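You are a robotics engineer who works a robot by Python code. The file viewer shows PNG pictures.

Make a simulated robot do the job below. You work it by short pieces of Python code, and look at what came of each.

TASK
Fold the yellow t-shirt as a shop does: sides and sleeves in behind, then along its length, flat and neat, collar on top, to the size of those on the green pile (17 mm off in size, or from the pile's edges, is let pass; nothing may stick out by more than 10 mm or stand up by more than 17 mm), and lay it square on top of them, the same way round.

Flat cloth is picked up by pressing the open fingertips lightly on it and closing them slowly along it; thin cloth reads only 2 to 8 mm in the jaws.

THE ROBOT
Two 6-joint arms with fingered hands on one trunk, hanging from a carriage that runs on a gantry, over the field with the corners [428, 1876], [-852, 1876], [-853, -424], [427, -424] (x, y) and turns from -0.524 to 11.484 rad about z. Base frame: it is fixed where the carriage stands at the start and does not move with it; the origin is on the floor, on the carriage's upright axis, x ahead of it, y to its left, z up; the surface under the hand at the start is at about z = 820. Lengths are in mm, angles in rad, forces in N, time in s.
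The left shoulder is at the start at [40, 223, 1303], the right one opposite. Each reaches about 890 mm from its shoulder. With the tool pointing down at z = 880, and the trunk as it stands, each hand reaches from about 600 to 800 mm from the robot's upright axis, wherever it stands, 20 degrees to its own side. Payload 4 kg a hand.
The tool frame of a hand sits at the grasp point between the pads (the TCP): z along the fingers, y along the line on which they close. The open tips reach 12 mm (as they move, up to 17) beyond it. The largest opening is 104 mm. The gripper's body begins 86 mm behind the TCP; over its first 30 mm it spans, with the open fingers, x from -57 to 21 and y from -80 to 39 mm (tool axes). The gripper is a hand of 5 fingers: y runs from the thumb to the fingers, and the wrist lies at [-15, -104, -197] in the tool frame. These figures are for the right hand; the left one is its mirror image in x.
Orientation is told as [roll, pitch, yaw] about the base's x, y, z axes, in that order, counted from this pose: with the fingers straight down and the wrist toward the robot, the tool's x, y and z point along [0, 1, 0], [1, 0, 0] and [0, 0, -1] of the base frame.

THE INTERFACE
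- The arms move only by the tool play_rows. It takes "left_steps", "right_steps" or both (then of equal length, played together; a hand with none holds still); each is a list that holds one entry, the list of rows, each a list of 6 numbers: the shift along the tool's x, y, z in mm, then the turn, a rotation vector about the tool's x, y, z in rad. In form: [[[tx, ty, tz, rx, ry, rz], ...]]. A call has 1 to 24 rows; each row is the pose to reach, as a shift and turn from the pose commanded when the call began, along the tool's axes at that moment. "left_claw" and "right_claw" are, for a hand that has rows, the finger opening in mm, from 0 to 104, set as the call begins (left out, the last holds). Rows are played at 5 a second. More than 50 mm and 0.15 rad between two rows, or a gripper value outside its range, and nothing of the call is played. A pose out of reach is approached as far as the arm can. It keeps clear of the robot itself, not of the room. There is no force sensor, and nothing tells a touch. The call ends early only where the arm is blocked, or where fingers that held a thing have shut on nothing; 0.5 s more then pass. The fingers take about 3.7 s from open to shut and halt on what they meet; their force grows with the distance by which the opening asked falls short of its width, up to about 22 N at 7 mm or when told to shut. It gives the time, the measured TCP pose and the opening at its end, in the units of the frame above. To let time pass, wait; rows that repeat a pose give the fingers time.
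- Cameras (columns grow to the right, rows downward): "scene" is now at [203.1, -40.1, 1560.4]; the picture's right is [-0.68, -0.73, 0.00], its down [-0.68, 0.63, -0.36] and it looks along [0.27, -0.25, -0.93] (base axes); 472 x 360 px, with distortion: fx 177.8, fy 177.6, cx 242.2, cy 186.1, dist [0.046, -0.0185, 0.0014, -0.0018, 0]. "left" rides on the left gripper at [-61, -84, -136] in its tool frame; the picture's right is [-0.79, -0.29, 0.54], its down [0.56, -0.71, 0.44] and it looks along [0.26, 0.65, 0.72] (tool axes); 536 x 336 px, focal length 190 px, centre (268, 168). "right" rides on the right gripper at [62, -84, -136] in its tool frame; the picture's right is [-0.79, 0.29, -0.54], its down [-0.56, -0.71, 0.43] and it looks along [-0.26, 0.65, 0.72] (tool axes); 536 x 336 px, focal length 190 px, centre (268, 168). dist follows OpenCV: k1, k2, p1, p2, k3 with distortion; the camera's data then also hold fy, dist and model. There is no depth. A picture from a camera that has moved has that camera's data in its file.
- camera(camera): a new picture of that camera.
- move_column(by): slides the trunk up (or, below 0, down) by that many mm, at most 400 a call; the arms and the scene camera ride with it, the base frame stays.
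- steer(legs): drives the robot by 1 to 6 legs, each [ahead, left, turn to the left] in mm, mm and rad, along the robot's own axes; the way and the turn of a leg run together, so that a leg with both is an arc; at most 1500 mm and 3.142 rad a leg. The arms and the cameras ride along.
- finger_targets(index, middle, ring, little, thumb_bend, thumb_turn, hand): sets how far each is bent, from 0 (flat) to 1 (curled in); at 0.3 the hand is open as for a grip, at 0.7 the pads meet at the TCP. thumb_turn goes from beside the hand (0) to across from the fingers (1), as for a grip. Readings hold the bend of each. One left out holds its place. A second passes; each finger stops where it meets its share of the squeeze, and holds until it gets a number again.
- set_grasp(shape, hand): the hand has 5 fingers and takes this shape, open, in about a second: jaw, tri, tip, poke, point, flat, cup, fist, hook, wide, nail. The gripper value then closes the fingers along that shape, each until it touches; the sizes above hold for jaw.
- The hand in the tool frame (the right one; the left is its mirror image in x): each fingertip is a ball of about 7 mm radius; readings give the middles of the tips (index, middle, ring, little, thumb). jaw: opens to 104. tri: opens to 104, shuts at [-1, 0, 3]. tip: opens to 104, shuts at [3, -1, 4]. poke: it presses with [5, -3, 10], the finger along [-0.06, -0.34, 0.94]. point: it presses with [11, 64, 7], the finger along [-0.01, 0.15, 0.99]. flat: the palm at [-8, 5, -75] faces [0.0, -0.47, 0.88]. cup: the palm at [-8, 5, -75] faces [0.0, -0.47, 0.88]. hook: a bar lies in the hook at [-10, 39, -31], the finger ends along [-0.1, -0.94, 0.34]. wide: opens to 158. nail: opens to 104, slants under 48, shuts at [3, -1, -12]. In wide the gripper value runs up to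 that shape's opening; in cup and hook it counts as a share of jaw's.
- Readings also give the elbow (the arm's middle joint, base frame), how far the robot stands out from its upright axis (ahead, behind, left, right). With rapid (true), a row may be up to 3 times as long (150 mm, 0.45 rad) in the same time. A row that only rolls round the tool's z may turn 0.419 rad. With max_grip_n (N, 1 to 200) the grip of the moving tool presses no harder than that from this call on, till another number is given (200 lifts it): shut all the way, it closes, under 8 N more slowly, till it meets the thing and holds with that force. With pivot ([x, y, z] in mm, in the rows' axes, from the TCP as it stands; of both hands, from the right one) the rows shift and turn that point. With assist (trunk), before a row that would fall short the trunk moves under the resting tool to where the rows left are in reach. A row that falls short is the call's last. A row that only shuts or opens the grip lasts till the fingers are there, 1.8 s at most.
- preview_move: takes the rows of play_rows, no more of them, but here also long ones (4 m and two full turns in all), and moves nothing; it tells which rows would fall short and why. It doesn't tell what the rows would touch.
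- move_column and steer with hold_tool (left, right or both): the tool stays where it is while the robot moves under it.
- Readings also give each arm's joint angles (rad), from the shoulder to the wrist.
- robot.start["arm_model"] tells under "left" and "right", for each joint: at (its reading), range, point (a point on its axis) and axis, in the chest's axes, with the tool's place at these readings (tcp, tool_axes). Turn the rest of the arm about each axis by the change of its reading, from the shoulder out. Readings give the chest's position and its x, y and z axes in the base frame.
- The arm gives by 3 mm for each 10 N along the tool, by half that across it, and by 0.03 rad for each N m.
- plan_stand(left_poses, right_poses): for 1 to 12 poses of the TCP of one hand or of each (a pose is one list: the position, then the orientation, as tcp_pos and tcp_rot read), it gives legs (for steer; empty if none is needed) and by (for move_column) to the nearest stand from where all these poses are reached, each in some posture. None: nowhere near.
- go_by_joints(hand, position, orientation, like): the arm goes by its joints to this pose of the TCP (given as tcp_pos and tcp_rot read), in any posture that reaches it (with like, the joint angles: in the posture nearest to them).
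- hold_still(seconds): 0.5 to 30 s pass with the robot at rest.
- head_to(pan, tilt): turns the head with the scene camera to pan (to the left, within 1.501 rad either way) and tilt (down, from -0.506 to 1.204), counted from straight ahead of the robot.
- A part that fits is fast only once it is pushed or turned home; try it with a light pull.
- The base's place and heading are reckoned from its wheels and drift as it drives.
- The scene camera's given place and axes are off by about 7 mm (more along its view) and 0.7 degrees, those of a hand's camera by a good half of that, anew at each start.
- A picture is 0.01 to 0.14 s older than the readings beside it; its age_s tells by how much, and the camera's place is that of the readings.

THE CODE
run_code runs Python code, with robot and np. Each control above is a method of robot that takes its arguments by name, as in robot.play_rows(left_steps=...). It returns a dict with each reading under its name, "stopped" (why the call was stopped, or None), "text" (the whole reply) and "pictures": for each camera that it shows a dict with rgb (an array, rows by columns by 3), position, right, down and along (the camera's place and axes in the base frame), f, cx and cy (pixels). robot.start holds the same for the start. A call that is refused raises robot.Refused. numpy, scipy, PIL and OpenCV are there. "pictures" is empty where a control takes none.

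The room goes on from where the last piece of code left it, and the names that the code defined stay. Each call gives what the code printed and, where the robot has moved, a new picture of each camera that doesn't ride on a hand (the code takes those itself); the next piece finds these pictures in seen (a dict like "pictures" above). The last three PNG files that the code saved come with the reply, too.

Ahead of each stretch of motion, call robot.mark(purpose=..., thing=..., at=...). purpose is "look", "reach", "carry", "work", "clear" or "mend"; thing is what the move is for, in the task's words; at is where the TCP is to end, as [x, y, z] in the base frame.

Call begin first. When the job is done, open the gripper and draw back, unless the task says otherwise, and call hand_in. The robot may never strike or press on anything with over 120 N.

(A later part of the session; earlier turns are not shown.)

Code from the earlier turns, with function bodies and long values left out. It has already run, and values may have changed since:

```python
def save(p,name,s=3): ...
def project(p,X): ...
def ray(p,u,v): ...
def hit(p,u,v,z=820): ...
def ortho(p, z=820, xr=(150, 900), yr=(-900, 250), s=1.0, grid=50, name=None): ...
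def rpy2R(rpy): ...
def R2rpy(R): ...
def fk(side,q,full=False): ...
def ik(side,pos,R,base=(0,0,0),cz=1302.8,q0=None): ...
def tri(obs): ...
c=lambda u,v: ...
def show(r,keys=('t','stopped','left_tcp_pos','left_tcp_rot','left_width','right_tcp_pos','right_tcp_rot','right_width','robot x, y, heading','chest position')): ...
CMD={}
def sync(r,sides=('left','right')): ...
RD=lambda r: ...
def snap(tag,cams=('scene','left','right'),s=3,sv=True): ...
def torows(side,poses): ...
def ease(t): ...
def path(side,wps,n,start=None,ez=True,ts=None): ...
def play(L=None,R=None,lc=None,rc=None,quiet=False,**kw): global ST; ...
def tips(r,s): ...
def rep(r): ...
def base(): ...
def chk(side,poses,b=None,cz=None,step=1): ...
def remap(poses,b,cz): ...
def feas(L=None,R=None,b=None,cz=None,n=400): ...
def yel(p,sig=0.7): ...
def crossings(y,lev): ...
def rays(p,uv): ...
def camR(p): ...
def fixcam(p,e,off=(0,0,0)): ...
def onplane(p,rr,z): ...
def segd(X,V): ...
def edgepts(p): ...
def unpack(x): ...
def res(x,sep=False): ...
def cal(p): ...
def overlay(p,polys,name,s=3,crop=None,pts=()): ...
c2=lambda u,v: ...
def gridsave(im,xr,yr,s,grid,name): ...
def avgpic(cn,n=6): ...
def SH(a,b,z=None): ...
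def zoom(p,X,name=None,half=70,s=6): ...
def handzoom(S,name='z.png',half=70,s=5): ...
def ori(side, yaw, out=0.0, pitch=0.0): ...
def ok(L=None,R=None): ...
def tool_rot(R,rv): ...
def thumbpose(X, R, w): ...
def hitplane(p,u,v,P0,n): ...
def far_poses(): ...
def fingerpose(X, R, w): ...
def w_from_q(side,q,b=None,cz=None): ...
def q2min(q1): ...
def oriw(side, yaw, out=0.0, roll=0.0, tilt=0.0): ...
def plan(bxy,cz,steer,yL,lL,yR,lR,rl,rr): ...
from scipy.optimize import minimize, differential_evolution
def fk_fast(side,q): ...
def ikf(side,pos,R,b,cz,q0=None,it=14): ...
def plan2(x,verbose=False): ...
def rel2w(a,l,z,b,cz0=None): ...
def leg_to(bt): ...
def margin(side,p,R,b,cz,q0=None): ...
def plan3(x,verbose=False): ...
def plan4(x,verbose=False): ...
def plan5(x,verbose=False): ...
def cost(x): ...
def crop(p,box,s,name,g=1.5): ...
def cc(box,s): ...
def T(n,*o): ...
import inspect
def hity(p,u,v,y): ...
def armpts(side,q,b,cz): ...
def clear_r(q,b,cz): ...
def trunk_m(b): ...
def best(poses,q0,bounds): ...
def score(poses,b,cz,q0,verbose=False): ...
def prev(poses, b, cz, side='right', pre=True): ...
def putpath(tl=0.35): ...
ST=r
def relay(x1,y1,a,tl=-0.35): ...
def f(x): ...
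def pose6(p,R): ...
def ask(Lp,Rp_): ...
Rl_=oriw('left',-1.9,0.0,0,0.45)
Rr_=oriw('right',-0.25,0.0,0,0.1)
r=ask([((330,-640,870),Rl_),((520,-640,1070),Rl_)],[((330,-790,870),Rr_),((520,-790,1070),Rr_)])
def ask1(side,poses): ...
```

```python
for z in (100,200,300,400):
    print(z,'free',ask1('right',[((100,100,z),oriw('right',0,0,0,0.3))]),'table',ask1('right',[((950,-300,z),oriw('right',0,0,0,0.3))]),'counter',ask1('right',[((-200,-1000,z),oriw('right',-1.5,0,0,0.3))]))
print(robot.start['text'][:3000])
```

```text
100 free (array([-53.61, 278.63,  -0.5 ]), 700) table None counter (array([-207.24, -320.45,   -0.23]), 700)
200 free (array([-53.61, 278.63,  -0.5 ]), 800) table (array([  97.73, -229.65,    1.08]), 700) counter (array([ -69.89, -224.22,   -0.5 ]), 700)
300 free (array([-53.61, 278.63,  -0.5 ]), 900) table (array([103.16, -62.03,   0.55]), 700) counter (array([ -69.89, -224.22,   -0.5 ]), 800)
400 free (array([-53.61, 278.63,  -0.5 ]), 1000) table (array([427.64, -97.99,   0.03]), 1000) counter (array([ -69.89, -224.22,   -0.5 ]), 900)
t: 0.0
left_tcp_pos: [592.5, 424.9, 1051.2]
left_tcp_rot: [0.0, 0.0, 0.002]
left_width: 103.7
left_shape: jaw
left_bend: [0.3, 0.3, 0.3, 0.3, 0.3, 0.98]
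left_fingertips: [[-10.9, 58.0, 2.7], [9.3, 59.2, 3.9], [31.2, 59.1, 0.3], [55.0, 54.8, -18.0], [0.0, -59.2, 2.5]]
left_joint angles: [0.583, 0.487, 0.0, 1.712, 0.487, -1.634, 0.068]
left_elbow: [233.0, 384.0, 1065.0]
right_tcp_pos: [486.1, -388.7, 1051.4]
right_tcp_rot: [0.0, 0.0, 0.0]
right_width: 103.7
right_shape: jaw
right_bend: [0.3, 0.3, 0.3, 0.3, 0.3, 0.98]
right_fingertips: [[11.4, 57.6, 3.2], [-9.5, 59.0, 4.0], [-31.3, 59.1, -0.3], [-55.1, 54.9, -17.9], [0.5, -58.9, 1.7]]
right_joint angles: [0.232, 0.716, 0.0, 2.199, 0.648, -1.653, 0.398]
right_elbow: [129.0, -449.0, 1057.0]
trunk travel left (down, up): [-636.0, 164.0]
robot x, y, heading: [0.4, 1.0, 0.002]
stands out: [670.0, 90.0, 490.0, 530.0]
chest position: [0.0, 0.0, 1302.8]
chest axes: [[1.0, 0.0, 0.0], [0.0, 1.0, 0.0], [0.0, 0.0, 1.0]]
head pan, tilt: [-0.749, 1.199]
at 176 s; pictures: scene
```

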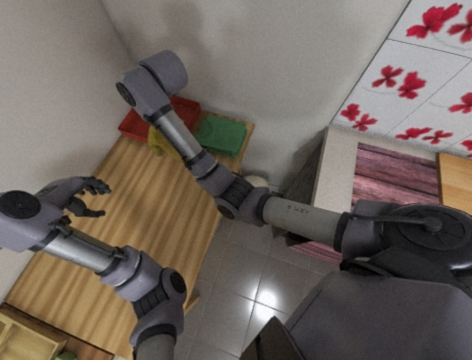

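```python
def relay(x1,y1,a,tl=-0.15):
    d=np.array([np.cos(a),np.sin(a),0]); E_=np.array([x1,y1,0.])
    return [(E_+d*s+[0,0,z],oriw('right',a,0,0,t_)) for s,z,t_ in ((-300,1072,0.08),(-262,1040,0.05),(-200,1008,0),(-120,965,tl*0.4),(-50,910,tl*0.8),(0,845,tl))]
for b in [(1.5,-92.3,-0.2),(20,-92,-0.25),(40,-60,-0.3)]:
    print(b); score(relay(655,-420,0.1),b,1300,[0.3,0.4,0,2.0,0.8,-1.6,-0.1],True)
    print(prev([((540,-500,1095),oriw('right',-0.1,0,0,0.1))]+relay(655,-420,0.1),b,1299.7))
```

```text
(1.5, -92.3, -0.2)
[ 356. -450. 1072.] [ 0.16  0.54  0.    2.55  0.67 -1.81  0.29] e 0.0 m -23 wall 267 hz 1200 elb [  37. -508. 1014.] wr [ 223. -430. 1251.]
[ 394. -446. 1040.] [ 0.25  0.24  0.    2.38  0.43 -1.89  0.02] e 0.0 m 3 wall 303 hz 1188 elb [  88. -422.  984.] wr [ 276. -423. 1231.]
[ 456. -440. 1008.] [ 0.37  0.05  0.    2.1   0.24 -1.83 -0.17] e 0.0 m 46 wall 311 hz 1155 elb [ 141. -366.  990.] wr [ 355. -416. 1210.]
[ 536. -432.  965.] [ 0.52 -0.05  0.    1.7   0.12 -1.65 -0.25] e 0.0 m 83 wall 318 hz 1116 elb [ 192. -341. 1016.] wr [ 450. -407. 1175.]
[ 605. -425.  910.] [ 0.68 -0.09  0.    1.22  0.07 -1.4  -0.26] e 0.0 m 93 wall 326 hz 1066 elb [ 237. -338. 1053.] wr [ 533. -399. 1125.]
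[ 655. -420.  845.] [ 0.92 -0.09  0.    0.58  0.07 -1.02 -0.26] e 0.0 m 12 wall 332 hz 1004 elb [ 288. -345. 1116.] wr [ 590. -393. 1062.]
right hand would fall short: row 2 (row 2: joint 3 at its end (1 is at the shoulder); short by 10.0 mm and 0.017 rad; another posture of the arm reaches the last pose; with assist the robot looks for a place from which the rows are in reach)
(20, -92, -0.25)
[ 356. -450. 1072.] [ 0.19  0.42  0.    2.57  0.63 -1.9   0.2 ] e 0.0 m -25 wall 295 hz 1205 elb [  56. -476.  997.] wr [ 226. -429. 1254.]
[ 394. -446. 1040.] [ 0.26  0.15  0.    2.39  0.39 -1.94 -0.06] e 0.0 m 1 wall 305 hz 1187 elb [ 103. -397.  979.] wr [ 280. -423. 1234.]
[ 456. -440. 1008.] [ 0.37 -0.02  0.    2.11  0.19 -1.86 -0.23] e 0.0 m 43 wall 309 hz 1152 elb [ 152. -348.  990.] wr [ 358. -416. 1212.]
[ 536. -432.  965.] [ 0.5  -0.11  0.    1.72  0.08 -1.66 -0.29] e 0.0 m 56 wall 317 hz 1114 elb [ 199. -328. 1015.] wr [ 452. -407. 1176.]
[ 605. -425.  910.] [ 0.66 -0.14  0.    1.26  0.04 -1.42 -0.29] e 0.0 m 69 wall 325 hz 1065 elb [ 242. -329. 1050.] wr [ 535. -399. 1125.]
[ 655. -420.  845.] [ 0.87 -0.14  0.    0.66  0.04 -1.06 -0.28] e 0.0 m 24 wall 331 hz 1004 elb [ 287. -341. 1104.] wr [ 590. -393. 1062.]
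right hand would fall short: row 2 (row 2: joint 3 at its end (1 is at the shoulder); short by 13.0 mm and 0.017 rad; another posture of the arm reaches the last pose; with assist the robot looks for a place from which the rows are in reach)
(40, -60, -0.3)
[ 356. -450. 1072.] [ 0.12  0.69  0.    2.55  0.81 -1.67  0.31] e 0.0 m -22 wall 263 hz 1199 elb [   8. -512. 1040.] wr [ 223. -430. 1250.]
[ 394. -446. 1040.] [ 0.24  0.3   0.    2.38  0.55 -1.86  0.  ] e 0.0 m 2 wall 304 hz 1190 elb [  84. -414.  988.] wr [ 277. -423. 1232.]
[ 456. -440. 1008.] [ 0.37  0.05  0.    2.11  0.3  -1.85 -0.23] e 0.0 m 44 wall 309 hz 1153 elb [ 151. -347.  990.] wr [ 358. -416. 1212.]
[ 536. -432.  965.] [ 0.51 -0.08  0.    1.72  0.14 -1.68 -0.33] e 0.0 m 70 wall 316 hz 1113 elb [ 205. -317. 1015.] wr [ 454. -408. 1177.]
[ 605. -425.  910.] [ 0.66 -0.12  0.    1.26  0.08 -1.43 -0.34] e 0.0 m 76 wall 324 hz 1064 elb [ 248. -313. 1050.] wr [ 537. -400. 1127.]
[ 655. -420.  845.] [ 0.87 -0.13  0.    0.68  0.07 -1.08 -0.34] e 0.0 m 27 wall 330 hz 1002 elb [ 293. -324. 1102.] wr [ 593. -394. 1064.]
right hand would fall short: row 2 (row 2: joint 3 at its end (1 is at the shoulder); short by 8.0 mm and 0.0 rad; another posture of the arm reaches the last pose; with assist the robot looks for a place from which the rows are in reach)
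at 176 s; pictures: scene
```

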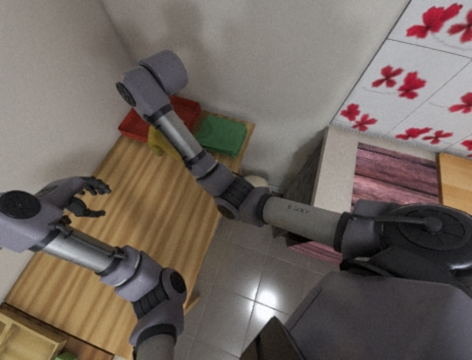

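```python
def relay(x1,y1,a,lean=0.1):
    d=np.array([np.cos(a),np.sin(a),0]); E_=np.array([x1,y1,0.])
    return [(E_+d*s+[0,0,z],oriw('right',a,lean,0,t_)) for s,z,t_ in ((-285,1068,0.0),(-250,1038,0.0),(-195,1008,0),(-120,965,0),(-50,910,-0.03),(0,845,-0.05))]
for args in [(640,-425,0.2,0.1),(635,-430,0.15,0.12),(630,-420,0.3,0.08)]:
    print(args); W=relay(*args); score(W,base(),1300,[0.3,0.4,0,2.0,0.8,-1.6,-0.1],True); print(feas(R=W))
```

```text
(640, -425, 0.2, 0.1)
[ 361. -482. 1068.] [ 0.54 -0.06  0.    2.11  0.48 -2.12 -0.28] e 0.0 m -35 wall 236 hz 1201 elb [ 119. -387. 1021.] wr [ 267. -488. 1276.]
[ 395. -475. 1038.] [ 0.54 -0.14  0.    1.97  0.36 -2.   -0.39] e 0.0 m 0 wall 241 hz 1168 elb [ 130. -360. 1023.] wr [ 305. -482. 1249.]
[ 449. -464. 1008.] [ 0.58 -0.23  0.    1.75  0.25 -1.83 -0.46] e 0.0 m 22 wall 252 hz 1135 elb [ 151. -339. 1036.] wr [ 362. -472. 1221.]
[ 522. -449.  965.] [ 0.67 -0.28  0.    1.39  0.19 -1.57 -0.49] e 0.0 m 13 wall 266 hz 1091 elb [ 178. -332. 1061.] wr [ 437. -458. 1178.]
[ 591. -435.  910.] [ 0.87 -0.3   0.    0.84  0.18 -1.23 -0.5 ] e 0.0 m 20 wall 281 hz 1040 elb [ 217. -347. 1111.] wr [ 512. -443. 1126.]
[ 640. -425.  845.] [ 1.11 -0.29  0.    0.2   0.22 -0.82 -0.49] e 55.6 m -101 wall 291 hz 988 elb [ 249. -368. 1180.] wr [ 532. -434. 1072.]
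right hand would fall short: row 1, 6 (row 1: joint 5 at its end (1 is at the shoulder); short by 43.0 mm and 0.087 rad; the last pose is in reach with the trunk moved by -150.0 mm; with assist the robot looks for a place from which the rows are in reach)
(635, -430, 0.15, 0.12)
[ 353. -473. 1068.] [ 0.52 -0.08  0.    2.15  0.44 -2.13 -0.24] e 0.0 m -40 wall 246 hz 1201 elb [ 117. -375. 1017.] wr [ 258. -478. 1275.]
[ 388. -467. 1038.] [ 0.51 -0.16  0.    2.01  0.32 -2.01 -0.35] e 0.0 m -3 wall 249 hz 1167 elb [ 127. -350. 1019.] wr [ 297. -474. 1248.]
[ 442. -459. 1008.] [ 0.55 -0.24  0.    1.79  0.22 -1.84 -0.41] e 0.0 m 13 wall 257 hz 1135 elb [ 147. -332. 1032.] wr [ 354. -467. 1220.]
[ 516. -448.  965.] [ 0.65 -0.29  0.    1.43  0.17 -1.58 -0.44] e 0.0 m 9 wall 268 hz 1091 elb [ 174. -329. 1055.] wr [ 429. -456. 1177.]
[ 586. -437.  910.] [ 0.84 -0.3   0.    0.9   0.17 -1.24 -0.45] e 0.0 m 21 wall 280 hz 1039 elb [ 211. -345. 1103.] wr [ 505. -445. 1125.]
[ 635. -430.  845.] [ 1.11 -0.28  0.    0.2   0.23 -0.81 -0.45] e 50.5 m -96 wall 287 hz 986 elb [ 248. -370. 1179.] wr [ 531. -438. 1070.]
right hand would fall short: row 1, 6 (row 1: joint 5 at its end (1 is at the shoulder); short by 50.0 mm and 0.087 rad; the last pose is in reach with the trunk moved by -150.0 mm; with assist the robot looks for a place from which the rows are in reach)
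(630, -420, 0.3, 0.08)
[ 358. -504. 1068.] [ 0.56  0.06  0.    2.07  0.65 -2.09 -0.3 ] e 0.0 m -26 wall 207 hz 1202 elb [ 104. -426. 1026.] wr [ 265. -516. 1276.]
[ 391. -494. 1038.] [ 0.56 -0.05  0.    1.94  0.49 -2.   -0.43] e 0.0 m -1 wall 217 hz 1168 elb [ 121. -392. 1025.] wr [ 303. -507. 1249.]
[ 444. -478. 1008.] [ 0.6  -0.16  0.    1.73  0.35 -1.86 -0.53] e 0.0 m 42 wall 232 hz 1135 elb [ 147. -361. 1037.] wr [ 360. -492. 1222.]
[ 515. -455.  965.] [ 0.68 -0.25  0.    1.39  0.25 -1.61 -0.58] e 0.0 m 27 wall 254 hz 1090 elb [ 177. -343. 1061.] wr [ 434. -471. 1180.]
[ 582. -435.  910.] [ 0.86 -0.29  0.    0.88  0.22 -1.28 -0.6 ] e 0.0 m 24 wall 276 hz 1038 elb [ 214. -349. 1107.] wr [ 508. -448. 1128.]
[ 630. -420.  845.] [ 1.11 -0.29  0.    0.2   0.27 -0.86 -0.62] e 50.7 m -96 wall 291 hz 985 elb [ 249. -368. 1181.] wr [ 533. -434. 1073.]
right hand would fall short: row 1, 6 (row 1: joint 5 at its end (1 is at the shoulder); short by 40.0 mm and 0.105 rad; the last pose is in reach with the trunk moved by -100.0 mm; with assist the robot looks for a place from which the rows are in reach)
at 176 s; pictures: scene
```

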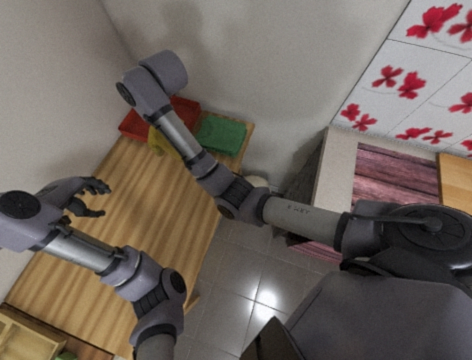

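```python
def relay(x1,y1,a):
    d=np.array([np.cos(a),np.sin(a),0]); E_=np.array([x1,y1,0.])
    return [(E_+d*s+[0,0,z],oriw('right',a,0,0,t_)) for s,z,t_ in ((-275,1070,0.1),(-245,1042,0.08),(-190,1010,0.03),(-115,965,-0.05),(-48,910,-0.12),(0,848,-0.15))]
Bn=(45,-60,-0.33); W=relay(665,-425,0.05)
score(W,Bn,1300,[0.3,0.4,0,2.0,0.8,-1.6,-0.1],True)
t=prev([((540,-518,1095),oriw('right',-0.15,0,0,0.1))]+W,Bn,1299.7); print(t)
assert 'every row' in t
robot.mark(purpose='mend',thing='yellow t-shirt',at=[665,-425,848])
r=robot.steer(legs=[leg_to(Bn)],hold_tool='right'); ST=r; sync(r); print(r['stopped'],base())
R=path('right',[((460,-468,1092),oriw('right',-0.05,0,0,0.1)),((388,-440,1075),W[0][1])],13)
ok(R=R); play(R=R,quiet=True)
R=path('right',W[1:4],14,ez=False,ts=[0,0.25,0.58,1])
ok(R=R); play(R=R)
S10={cn:avgpic(cn,3) for cn in ('scene','left','right')}
save(S10['left'],'z1.png',2); save(S10['scene'],'z2.png',3); crop(S10['right'],(0,0,536,336),2,'z3.png',1.3)
```

```text
[ 390. -439. 1070.] [ 0.3   0.2   0.    2.44  0.47 -1.96 -0.  ] e 0.0 m -7 wall 318 hz 1214 elb [ 111. -390.  987.] wr [ 265. -410. 1256.]
[ 420. -437. 1042.] [ 0.32  0.07  0.    2.31  0.33 -1.91 -0.15] e 0.0 m 14 wall 317 hz 1180 elb [ 132. -350.  983.] wr [ 305. -409. 1235.]
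[ 475. -434. 1010.] [ 0.4  -0.06  0.    2.05  0.18 -1.81 -0.27] e 0.0 m 52 wall 317 hz 1149 elb [ 171. -316.  996.] wr [ 374. -406. 1212.]
[ 550. -431.  965.] [ 0.54 -0.14  0.    1.66  0.07 -1.63 -0.32] e 0.0 m 50 wall 321 hz 1112 elb [ 216. -304. 1023.] wr [ 467. -402. 1176.]
[ 617. -427.  910.] [ 0.7  -0.16  0.    1.18  0.03 -1.39 -0.3 ] e 0.0 m 65 wall 325 hz 1065 elb [ 258. -310. 1060.] wr [ 548. -398. 1126.]
[ 665. -425.  848.] [ 0.94 -0.16  0.    0.53  0.04 -1.   -0.29] e 0.0 m 5 wall 329 hz 1006 elb [ 305. -327. 1125.] wr [ 602. -395. 1065.]
every row is in reach
None (39.3, -58.0, -0.328)
t 184.9 stopped None chest [41.2, -58.8, 1299.7]
  left [610.6, -116.1, 1075.1] [-0.099, -0.002, -0.93] err [-0.5 -1.3 -0.1] w 44.5 bend [0.53, 0.53, 0.53, 0.53, 0.52, 1.0]
     tips [[-7.8, 29.9, 3.4], [9.7, 29.0, 3.4], [27.6, 30.2, 0.7], [49.0, 29.8, -12.3], [0.1, -29.1, 3.1]]
  right [550.5, -431.5, 964.4] [0.002, 0.051, 0.051] err [ 0.4 -0.8 -0.6] w 0.0 bend [0.69, 0.71, 0.72, 0.72, 0.7, 1.0]
     tips [[6.2, 2.4, 3.5], [-10.0, 4.5, 3.8], [-26.5, 0.4, 1.3], [-42.9, 0.5, -11.7], [-1.4, -10.5, 4.2]]
at 186 s; pictures: scene, z1.png, z2.png, z3.png
```

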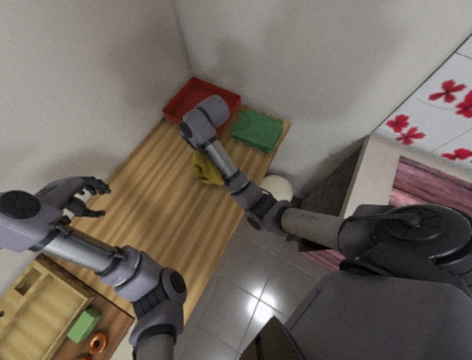

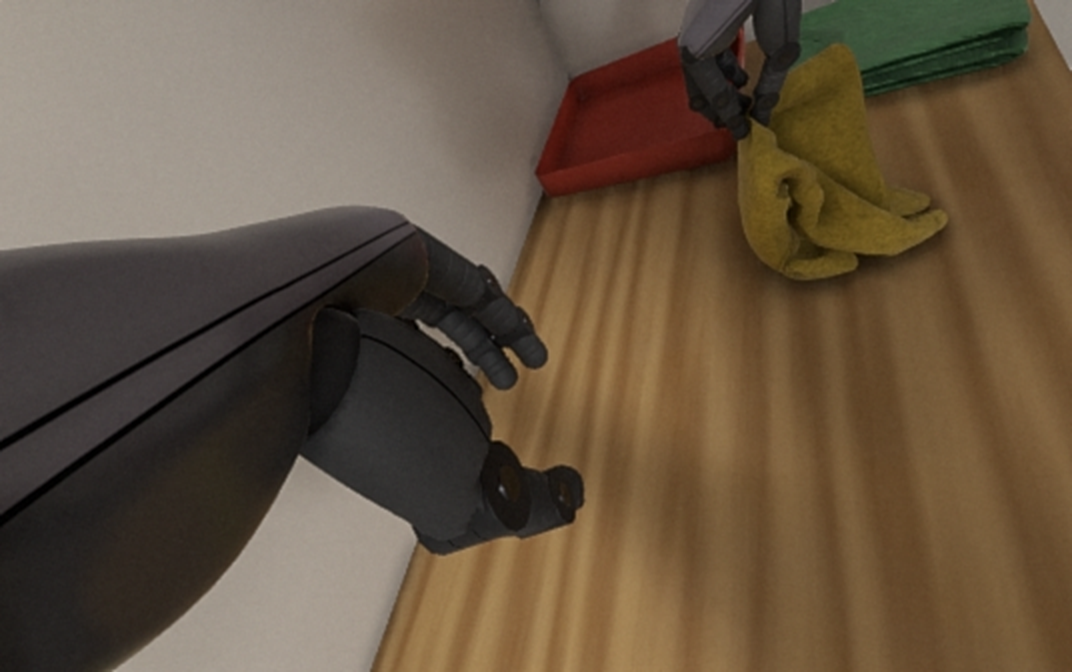

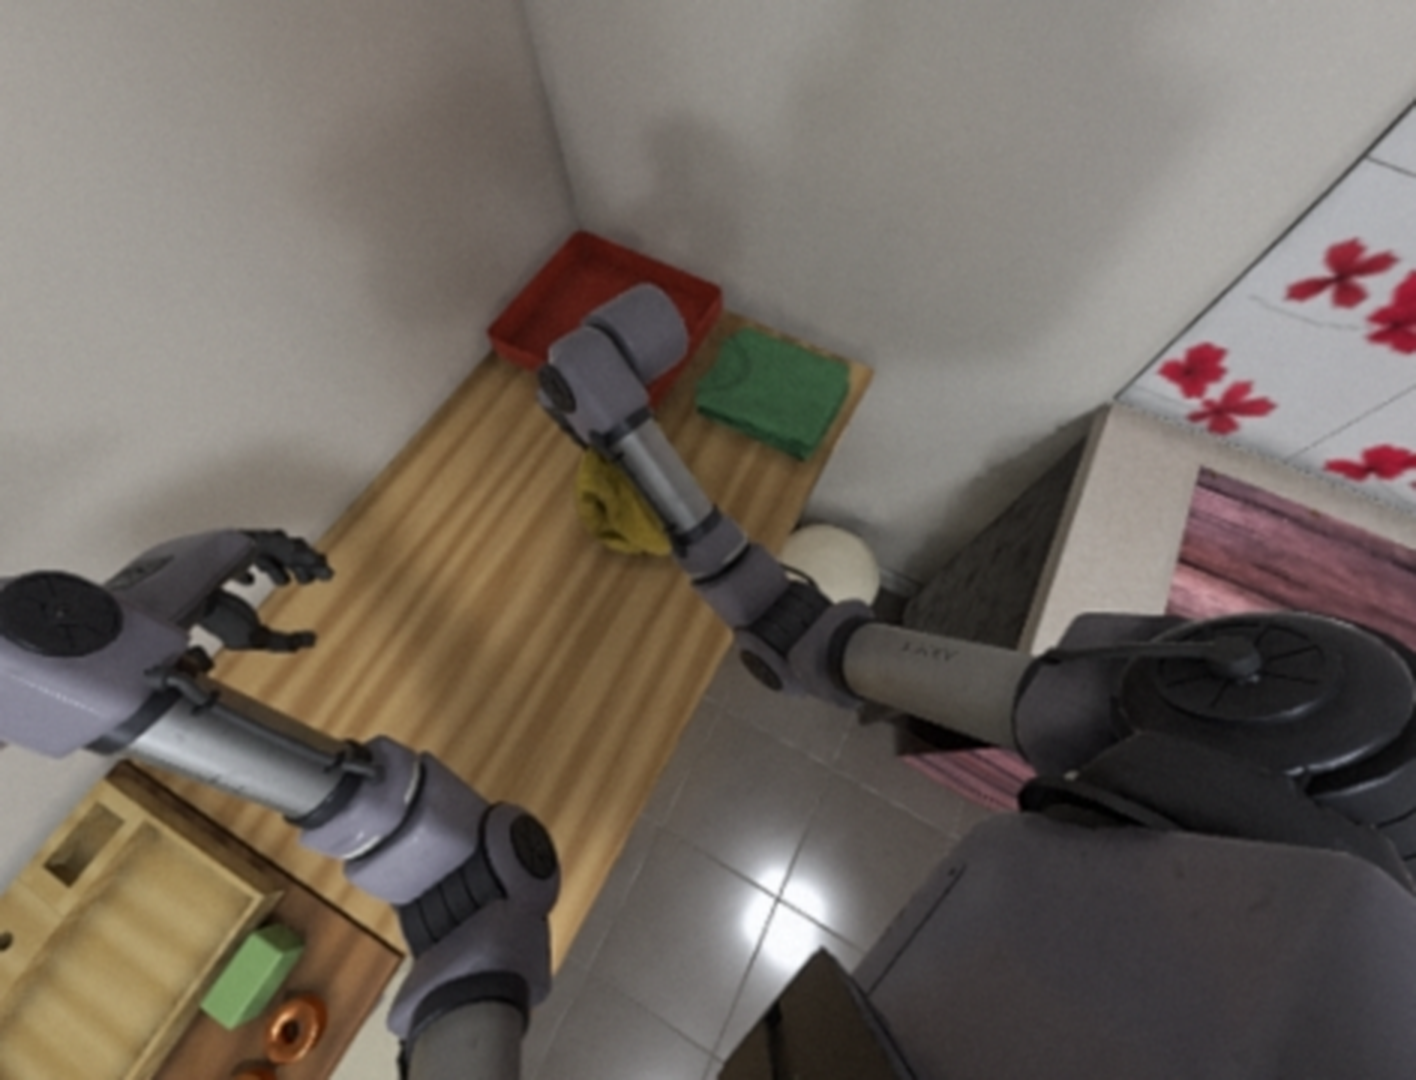

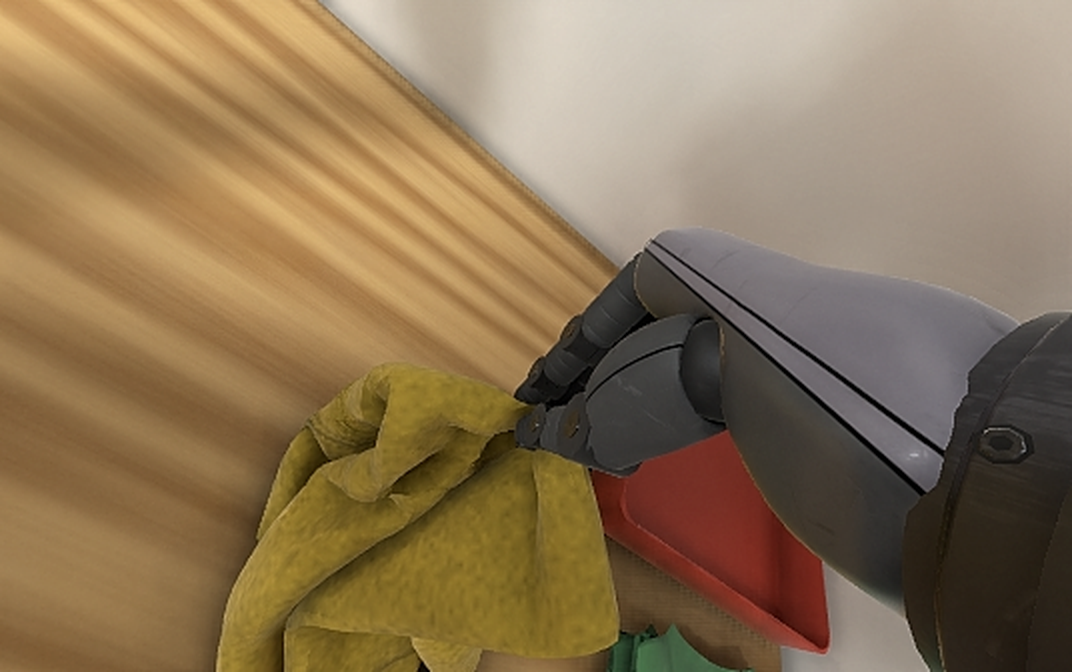

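```python
crop(S10['left'],(350,10,490,150),8,'z1.png',2.0); crop(S10['right'],(90,160,330,336),5,'z3.png',1.5)
```

```text
at 186 s; pictures: z1.png, z3.png
```

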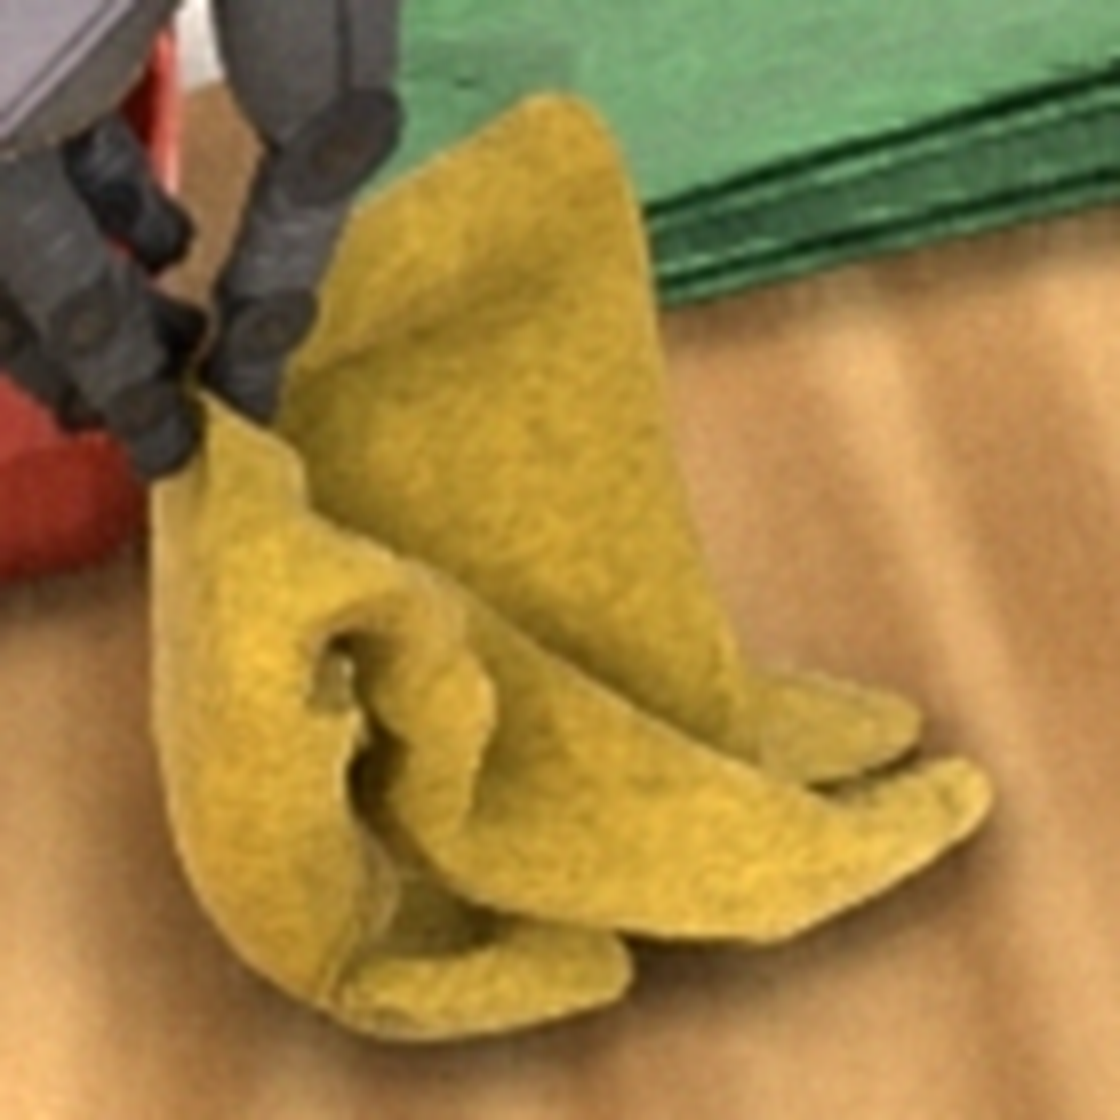

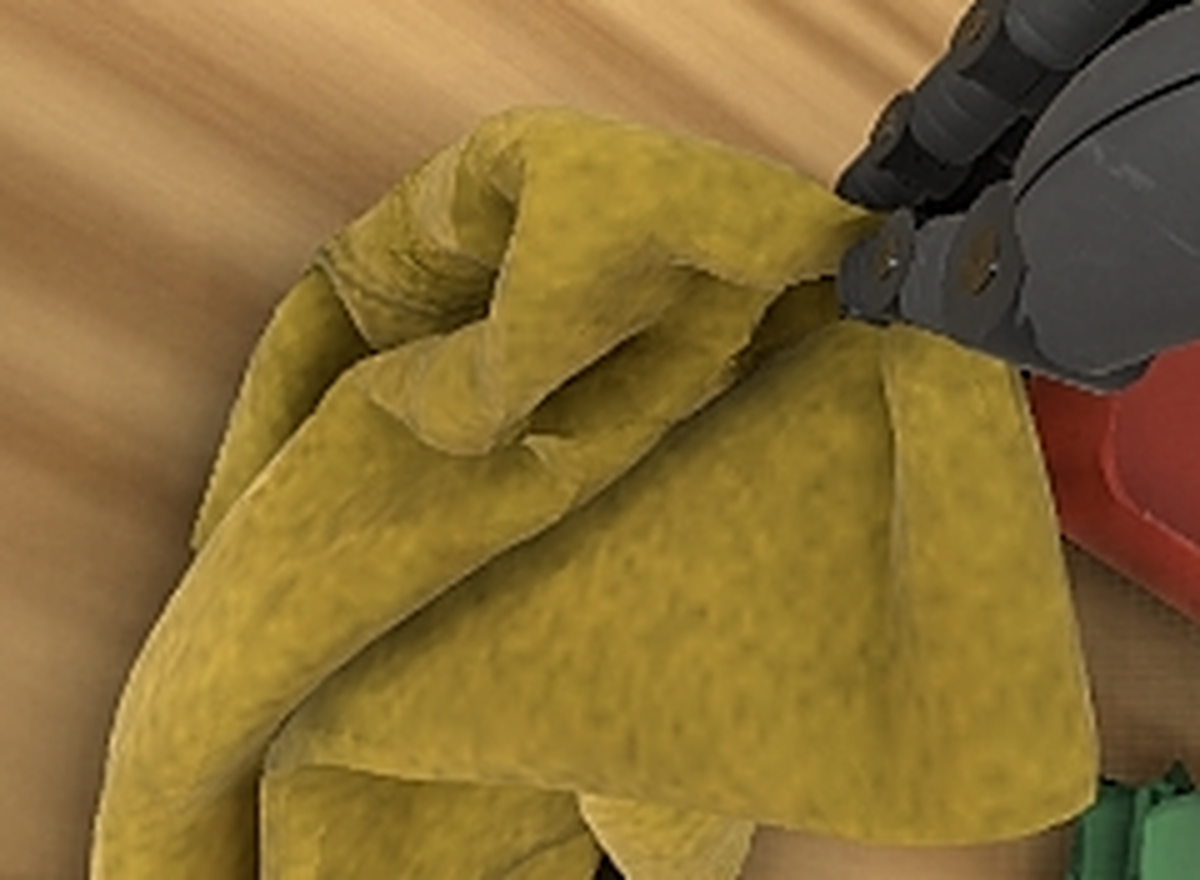

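```python
R=path('right',[((620,-427,920),W[4][1]),((660,-425,872),W[5][1])],14,ez=False)
ok(R=R); play(R=R)
S11={cn:avgpic(cn,3) for cn in ('scene','left','right')}
crop(S11['left'],(280,20,490,170),6,'z1.png',2.0); crop(S11['scene'],(150,100,250,200),9,'z2.png',1.5); crop(S11['right'],(0,0,536,336),2,'z3.png',1.3)
```

```text
t 189.1 stopped None chest [41.2, -58.7, 1299.7]
  left [610.6, -116.0, 1075.1] [-0.099, -0.002, -0.93] err [-0.5 -1.2 -0.1] w 44.5 bend [0.53, 0.53, 0.53, 0.53, 0.52, 1.0]
     tips [[-7.8, 29.9, 3.4], [9.7, 29.0, 3.4], [27.6, 30.2, 0.7], [49.0, 29.8, -12.3], [0.1, -29.1, 3.1]]
  right [659.6, -426.1, 871.9] [0.005, 0.15, 0.047] err [-0.4 -1.1 -0.1] w 0.0 bend [0.69, 0.71, 0.72, 0.72, 0.7, 1.0]
     tips [[6.2, 2.4, 3.5], [-10.0, 4.5, 3.8], [-26.5, 0.4, 1.3], [-42.9, 0.5, -11.7], [-1.4, -10.5, 4.2]]
at 190 s; pictures: scene, z1.png, z2.png, z3.png
```

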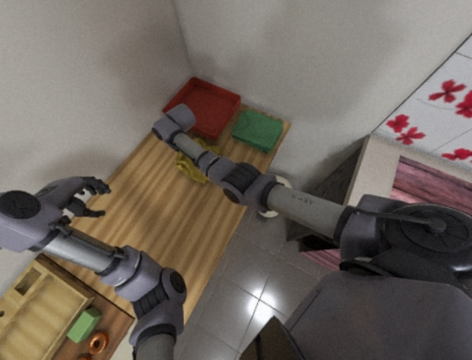

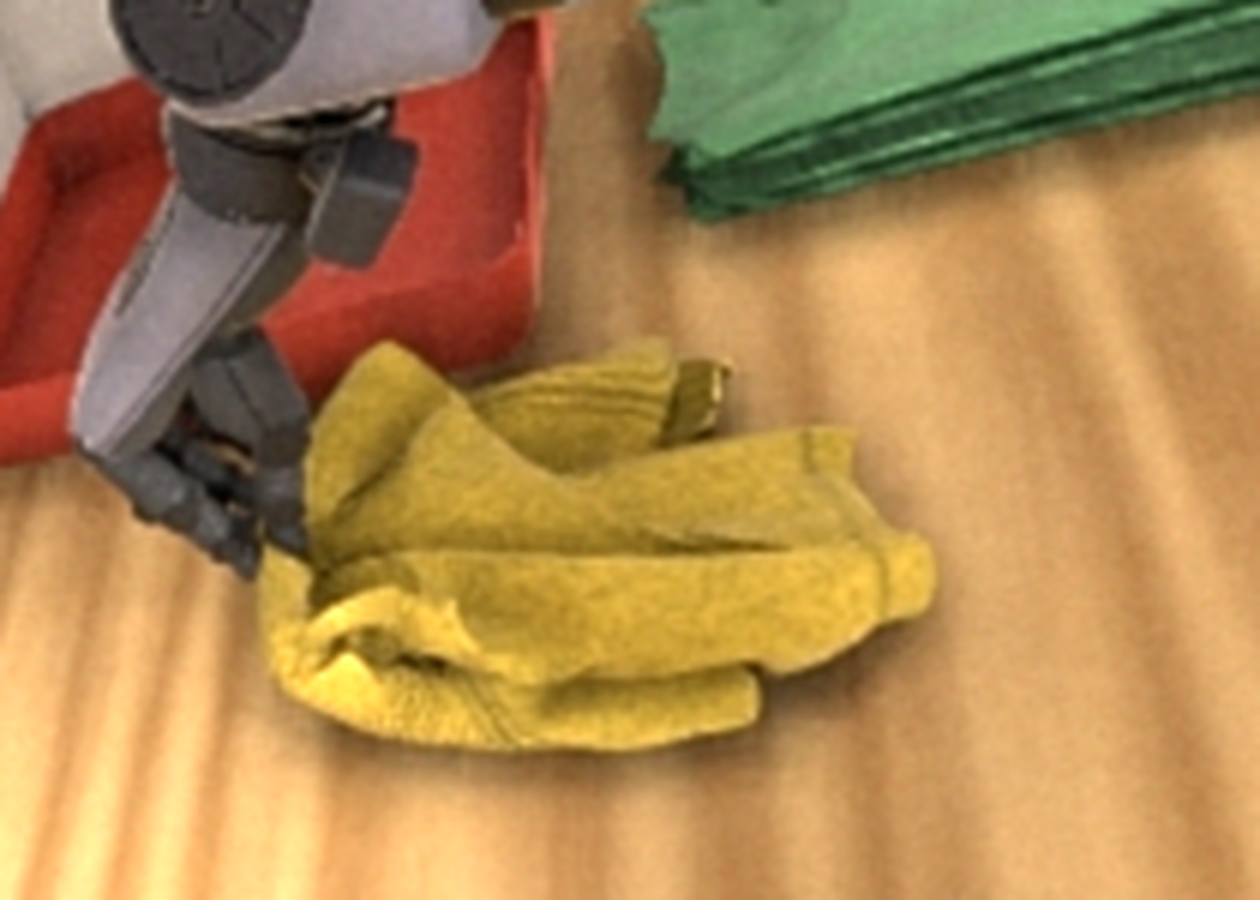

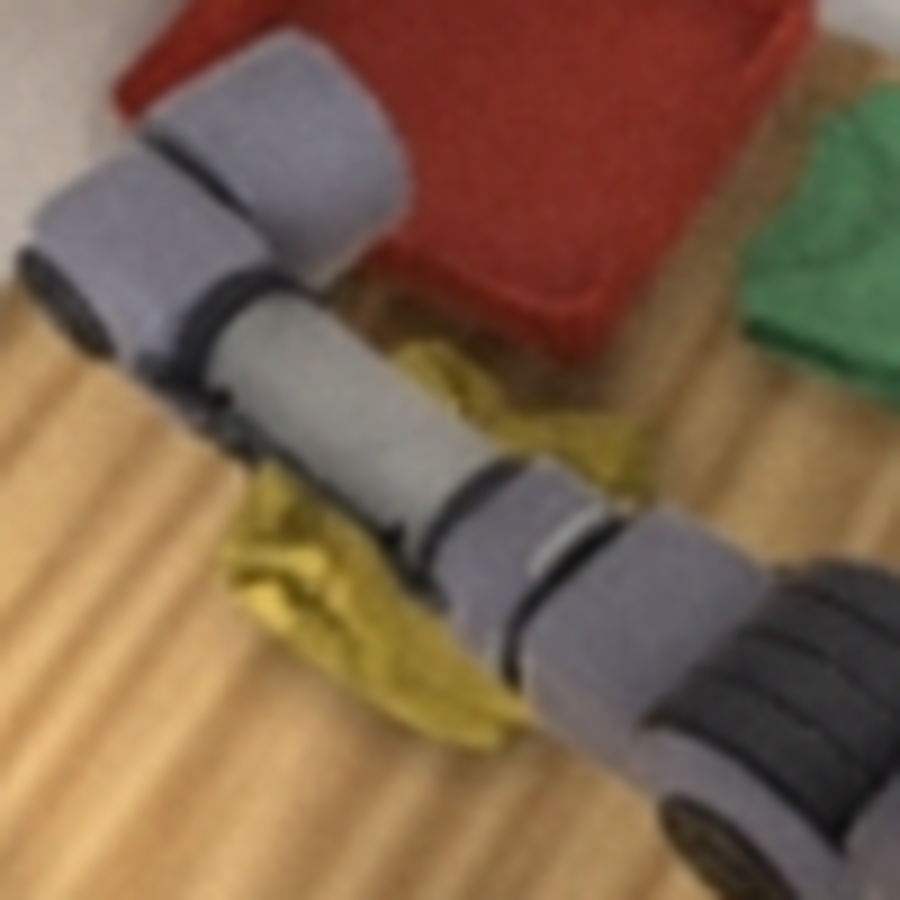

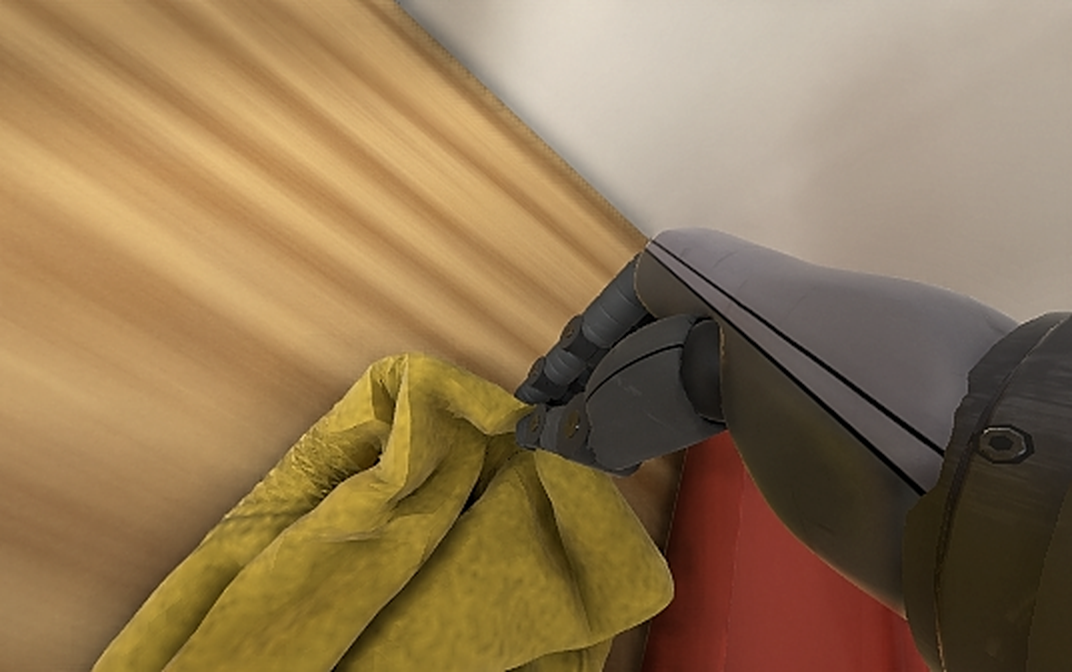

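```python
Rk=CMD['right'][1]
R=path('right',[((660,-425,848),Rk)],4)
ok(R=R); play(R=R,quiet=True)
R=[R[-1]]*3+path('right',[((660,-425,858),Rk),((650,-430,925),oriw('right',0.1,0.05,0,0)),((520,-540,985),oriw('right',0.3,0.15,0,0.1))],16,ts=[0,0.25,0.55,1])
ok(R=R)
robot.mark(purpose='clear',thing='yellow t-shirt',at=[520,-540,985])
play(R=R,rc=40)
S12={cn:avgpic(cn,4) for cn in ('scene','left','right')}
crop(S12['left'],(280,20,490,170),6,'z1.png',2.0); ortho(cal(S12['scene']),840,(400,720),(-580,-280),3,25,'z2.png'); crop(S12['right'],(0,0,536,336),2,'z3.png',1.3)
```

```text
t 199.6 stopped None chest [41.3, -58.7, 1299.7]
  left [610.9, -115.9, 1075.2] [-0.101, -0.002, -0.928] err [-0.2 -1.1  0. ] w 44.5 bend [0.53, 0.53, 0.53, 0.53, 0.52, 1.0]
     tips [[-7.8, 29.9, 3.4], [9.7, 29.0, 3.4], [27.6, 30.2, 0.7], [49.0, 29.8, -12.3], [0.1, -29.1, 3.1]]
  right [519.7, -540.9, 985.4] [0.15, -0.101, 0.3] err [-0.3 -0.9  0.4] w 39.8 bend [0.54, 0.54, 0.54, 0.55, 0.54, 1.0]
     tips [[8.0, 28.2, 5.1], [-9.4, 28.6, 4.0], [-28.6, 28.1, 0.2], [-48.7, 27.7, -12.6], [-0.1, -29.2, 2.8]]
at 200 s; pictures: scene, z1.png, z2.png, z3.png
```

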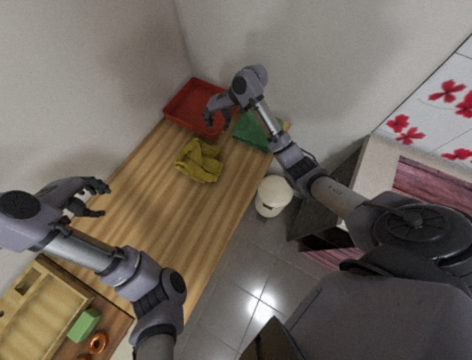

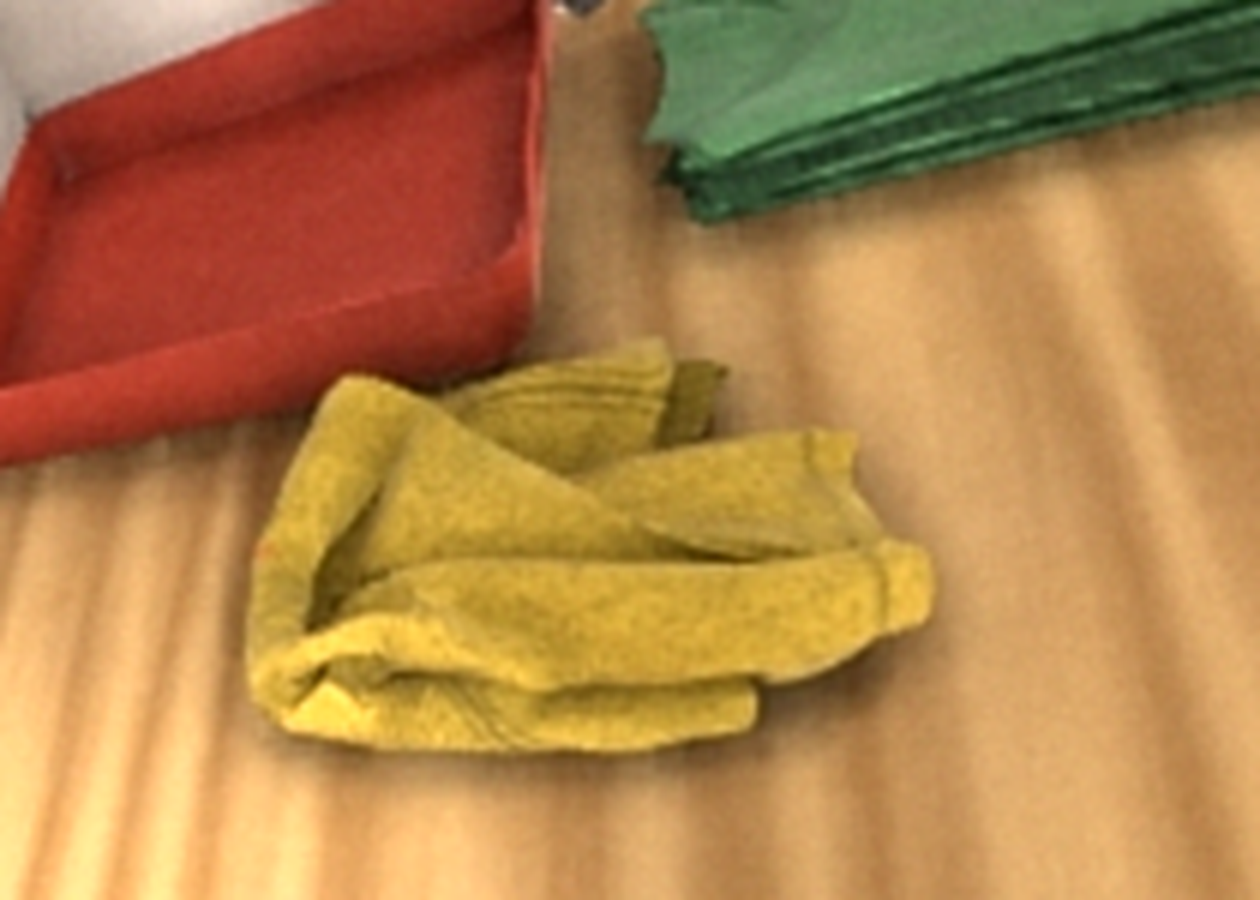

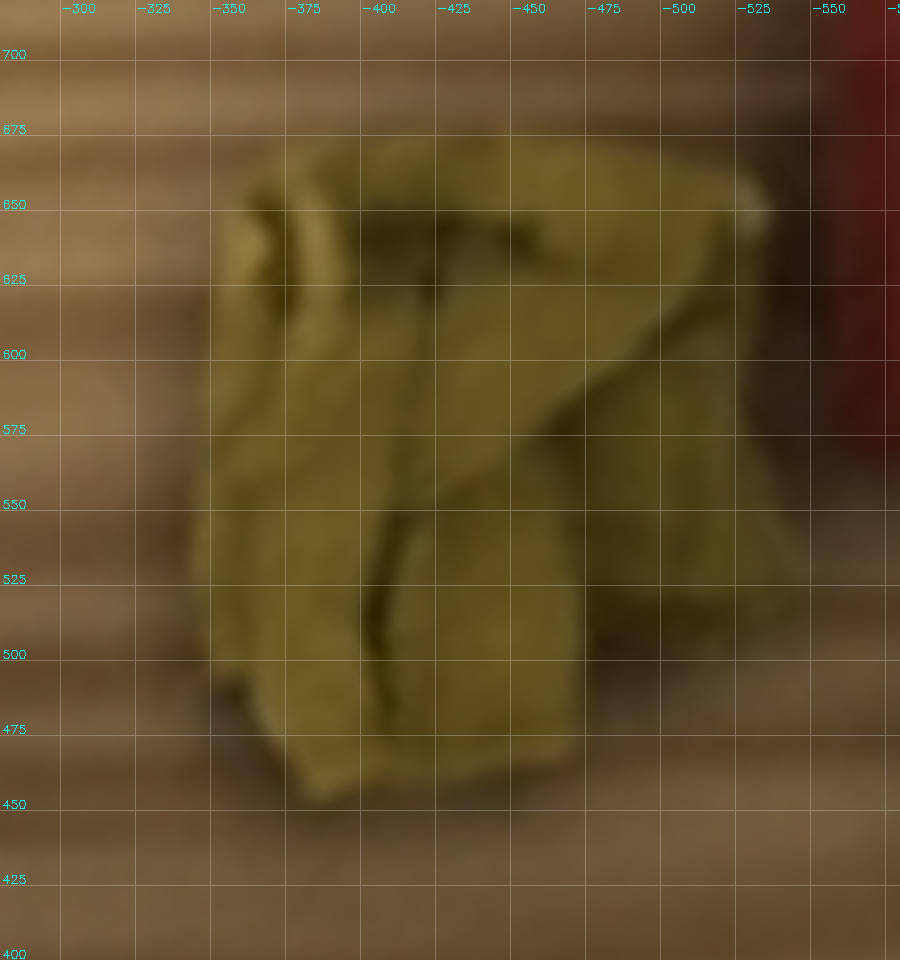

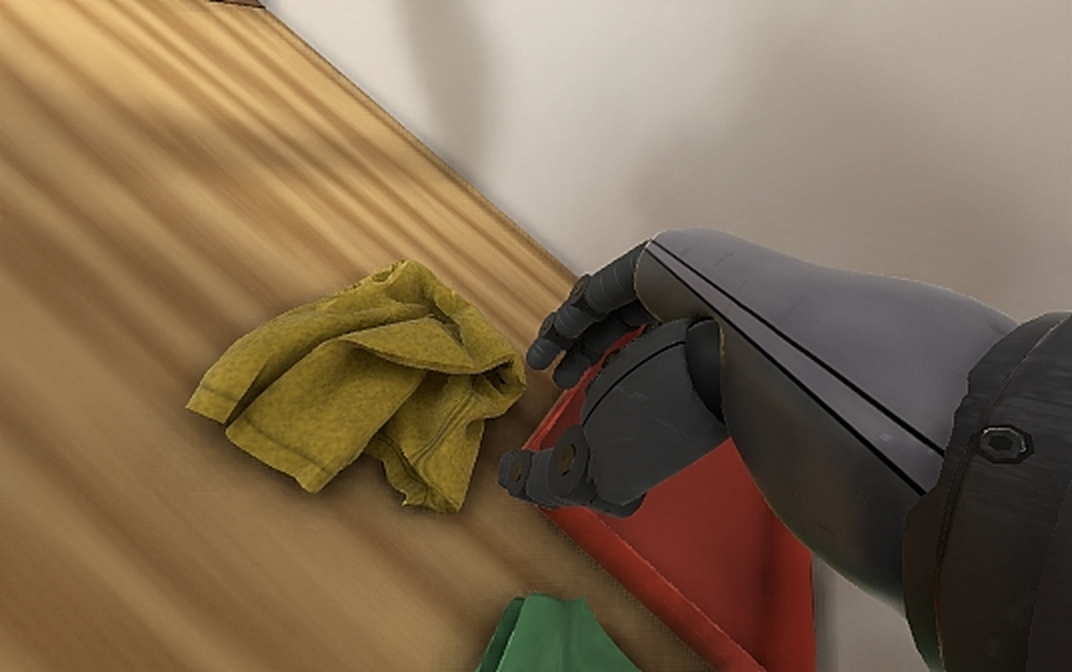

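```python
S12={cn:avgpic(cn,10) for cn in ('scene','left','right')}
crop(S12['right'],(85,120,275,265),7,'z3.png',1.7); crop(S12['left'],(315,65,445,155),10,'z1.png',2.0); crop(S12['scene'],(168,130,232,192),16,'z2.png',1.6)
```

```text
at 200 s; pictures: z3.png, z1.png, z2.png
```

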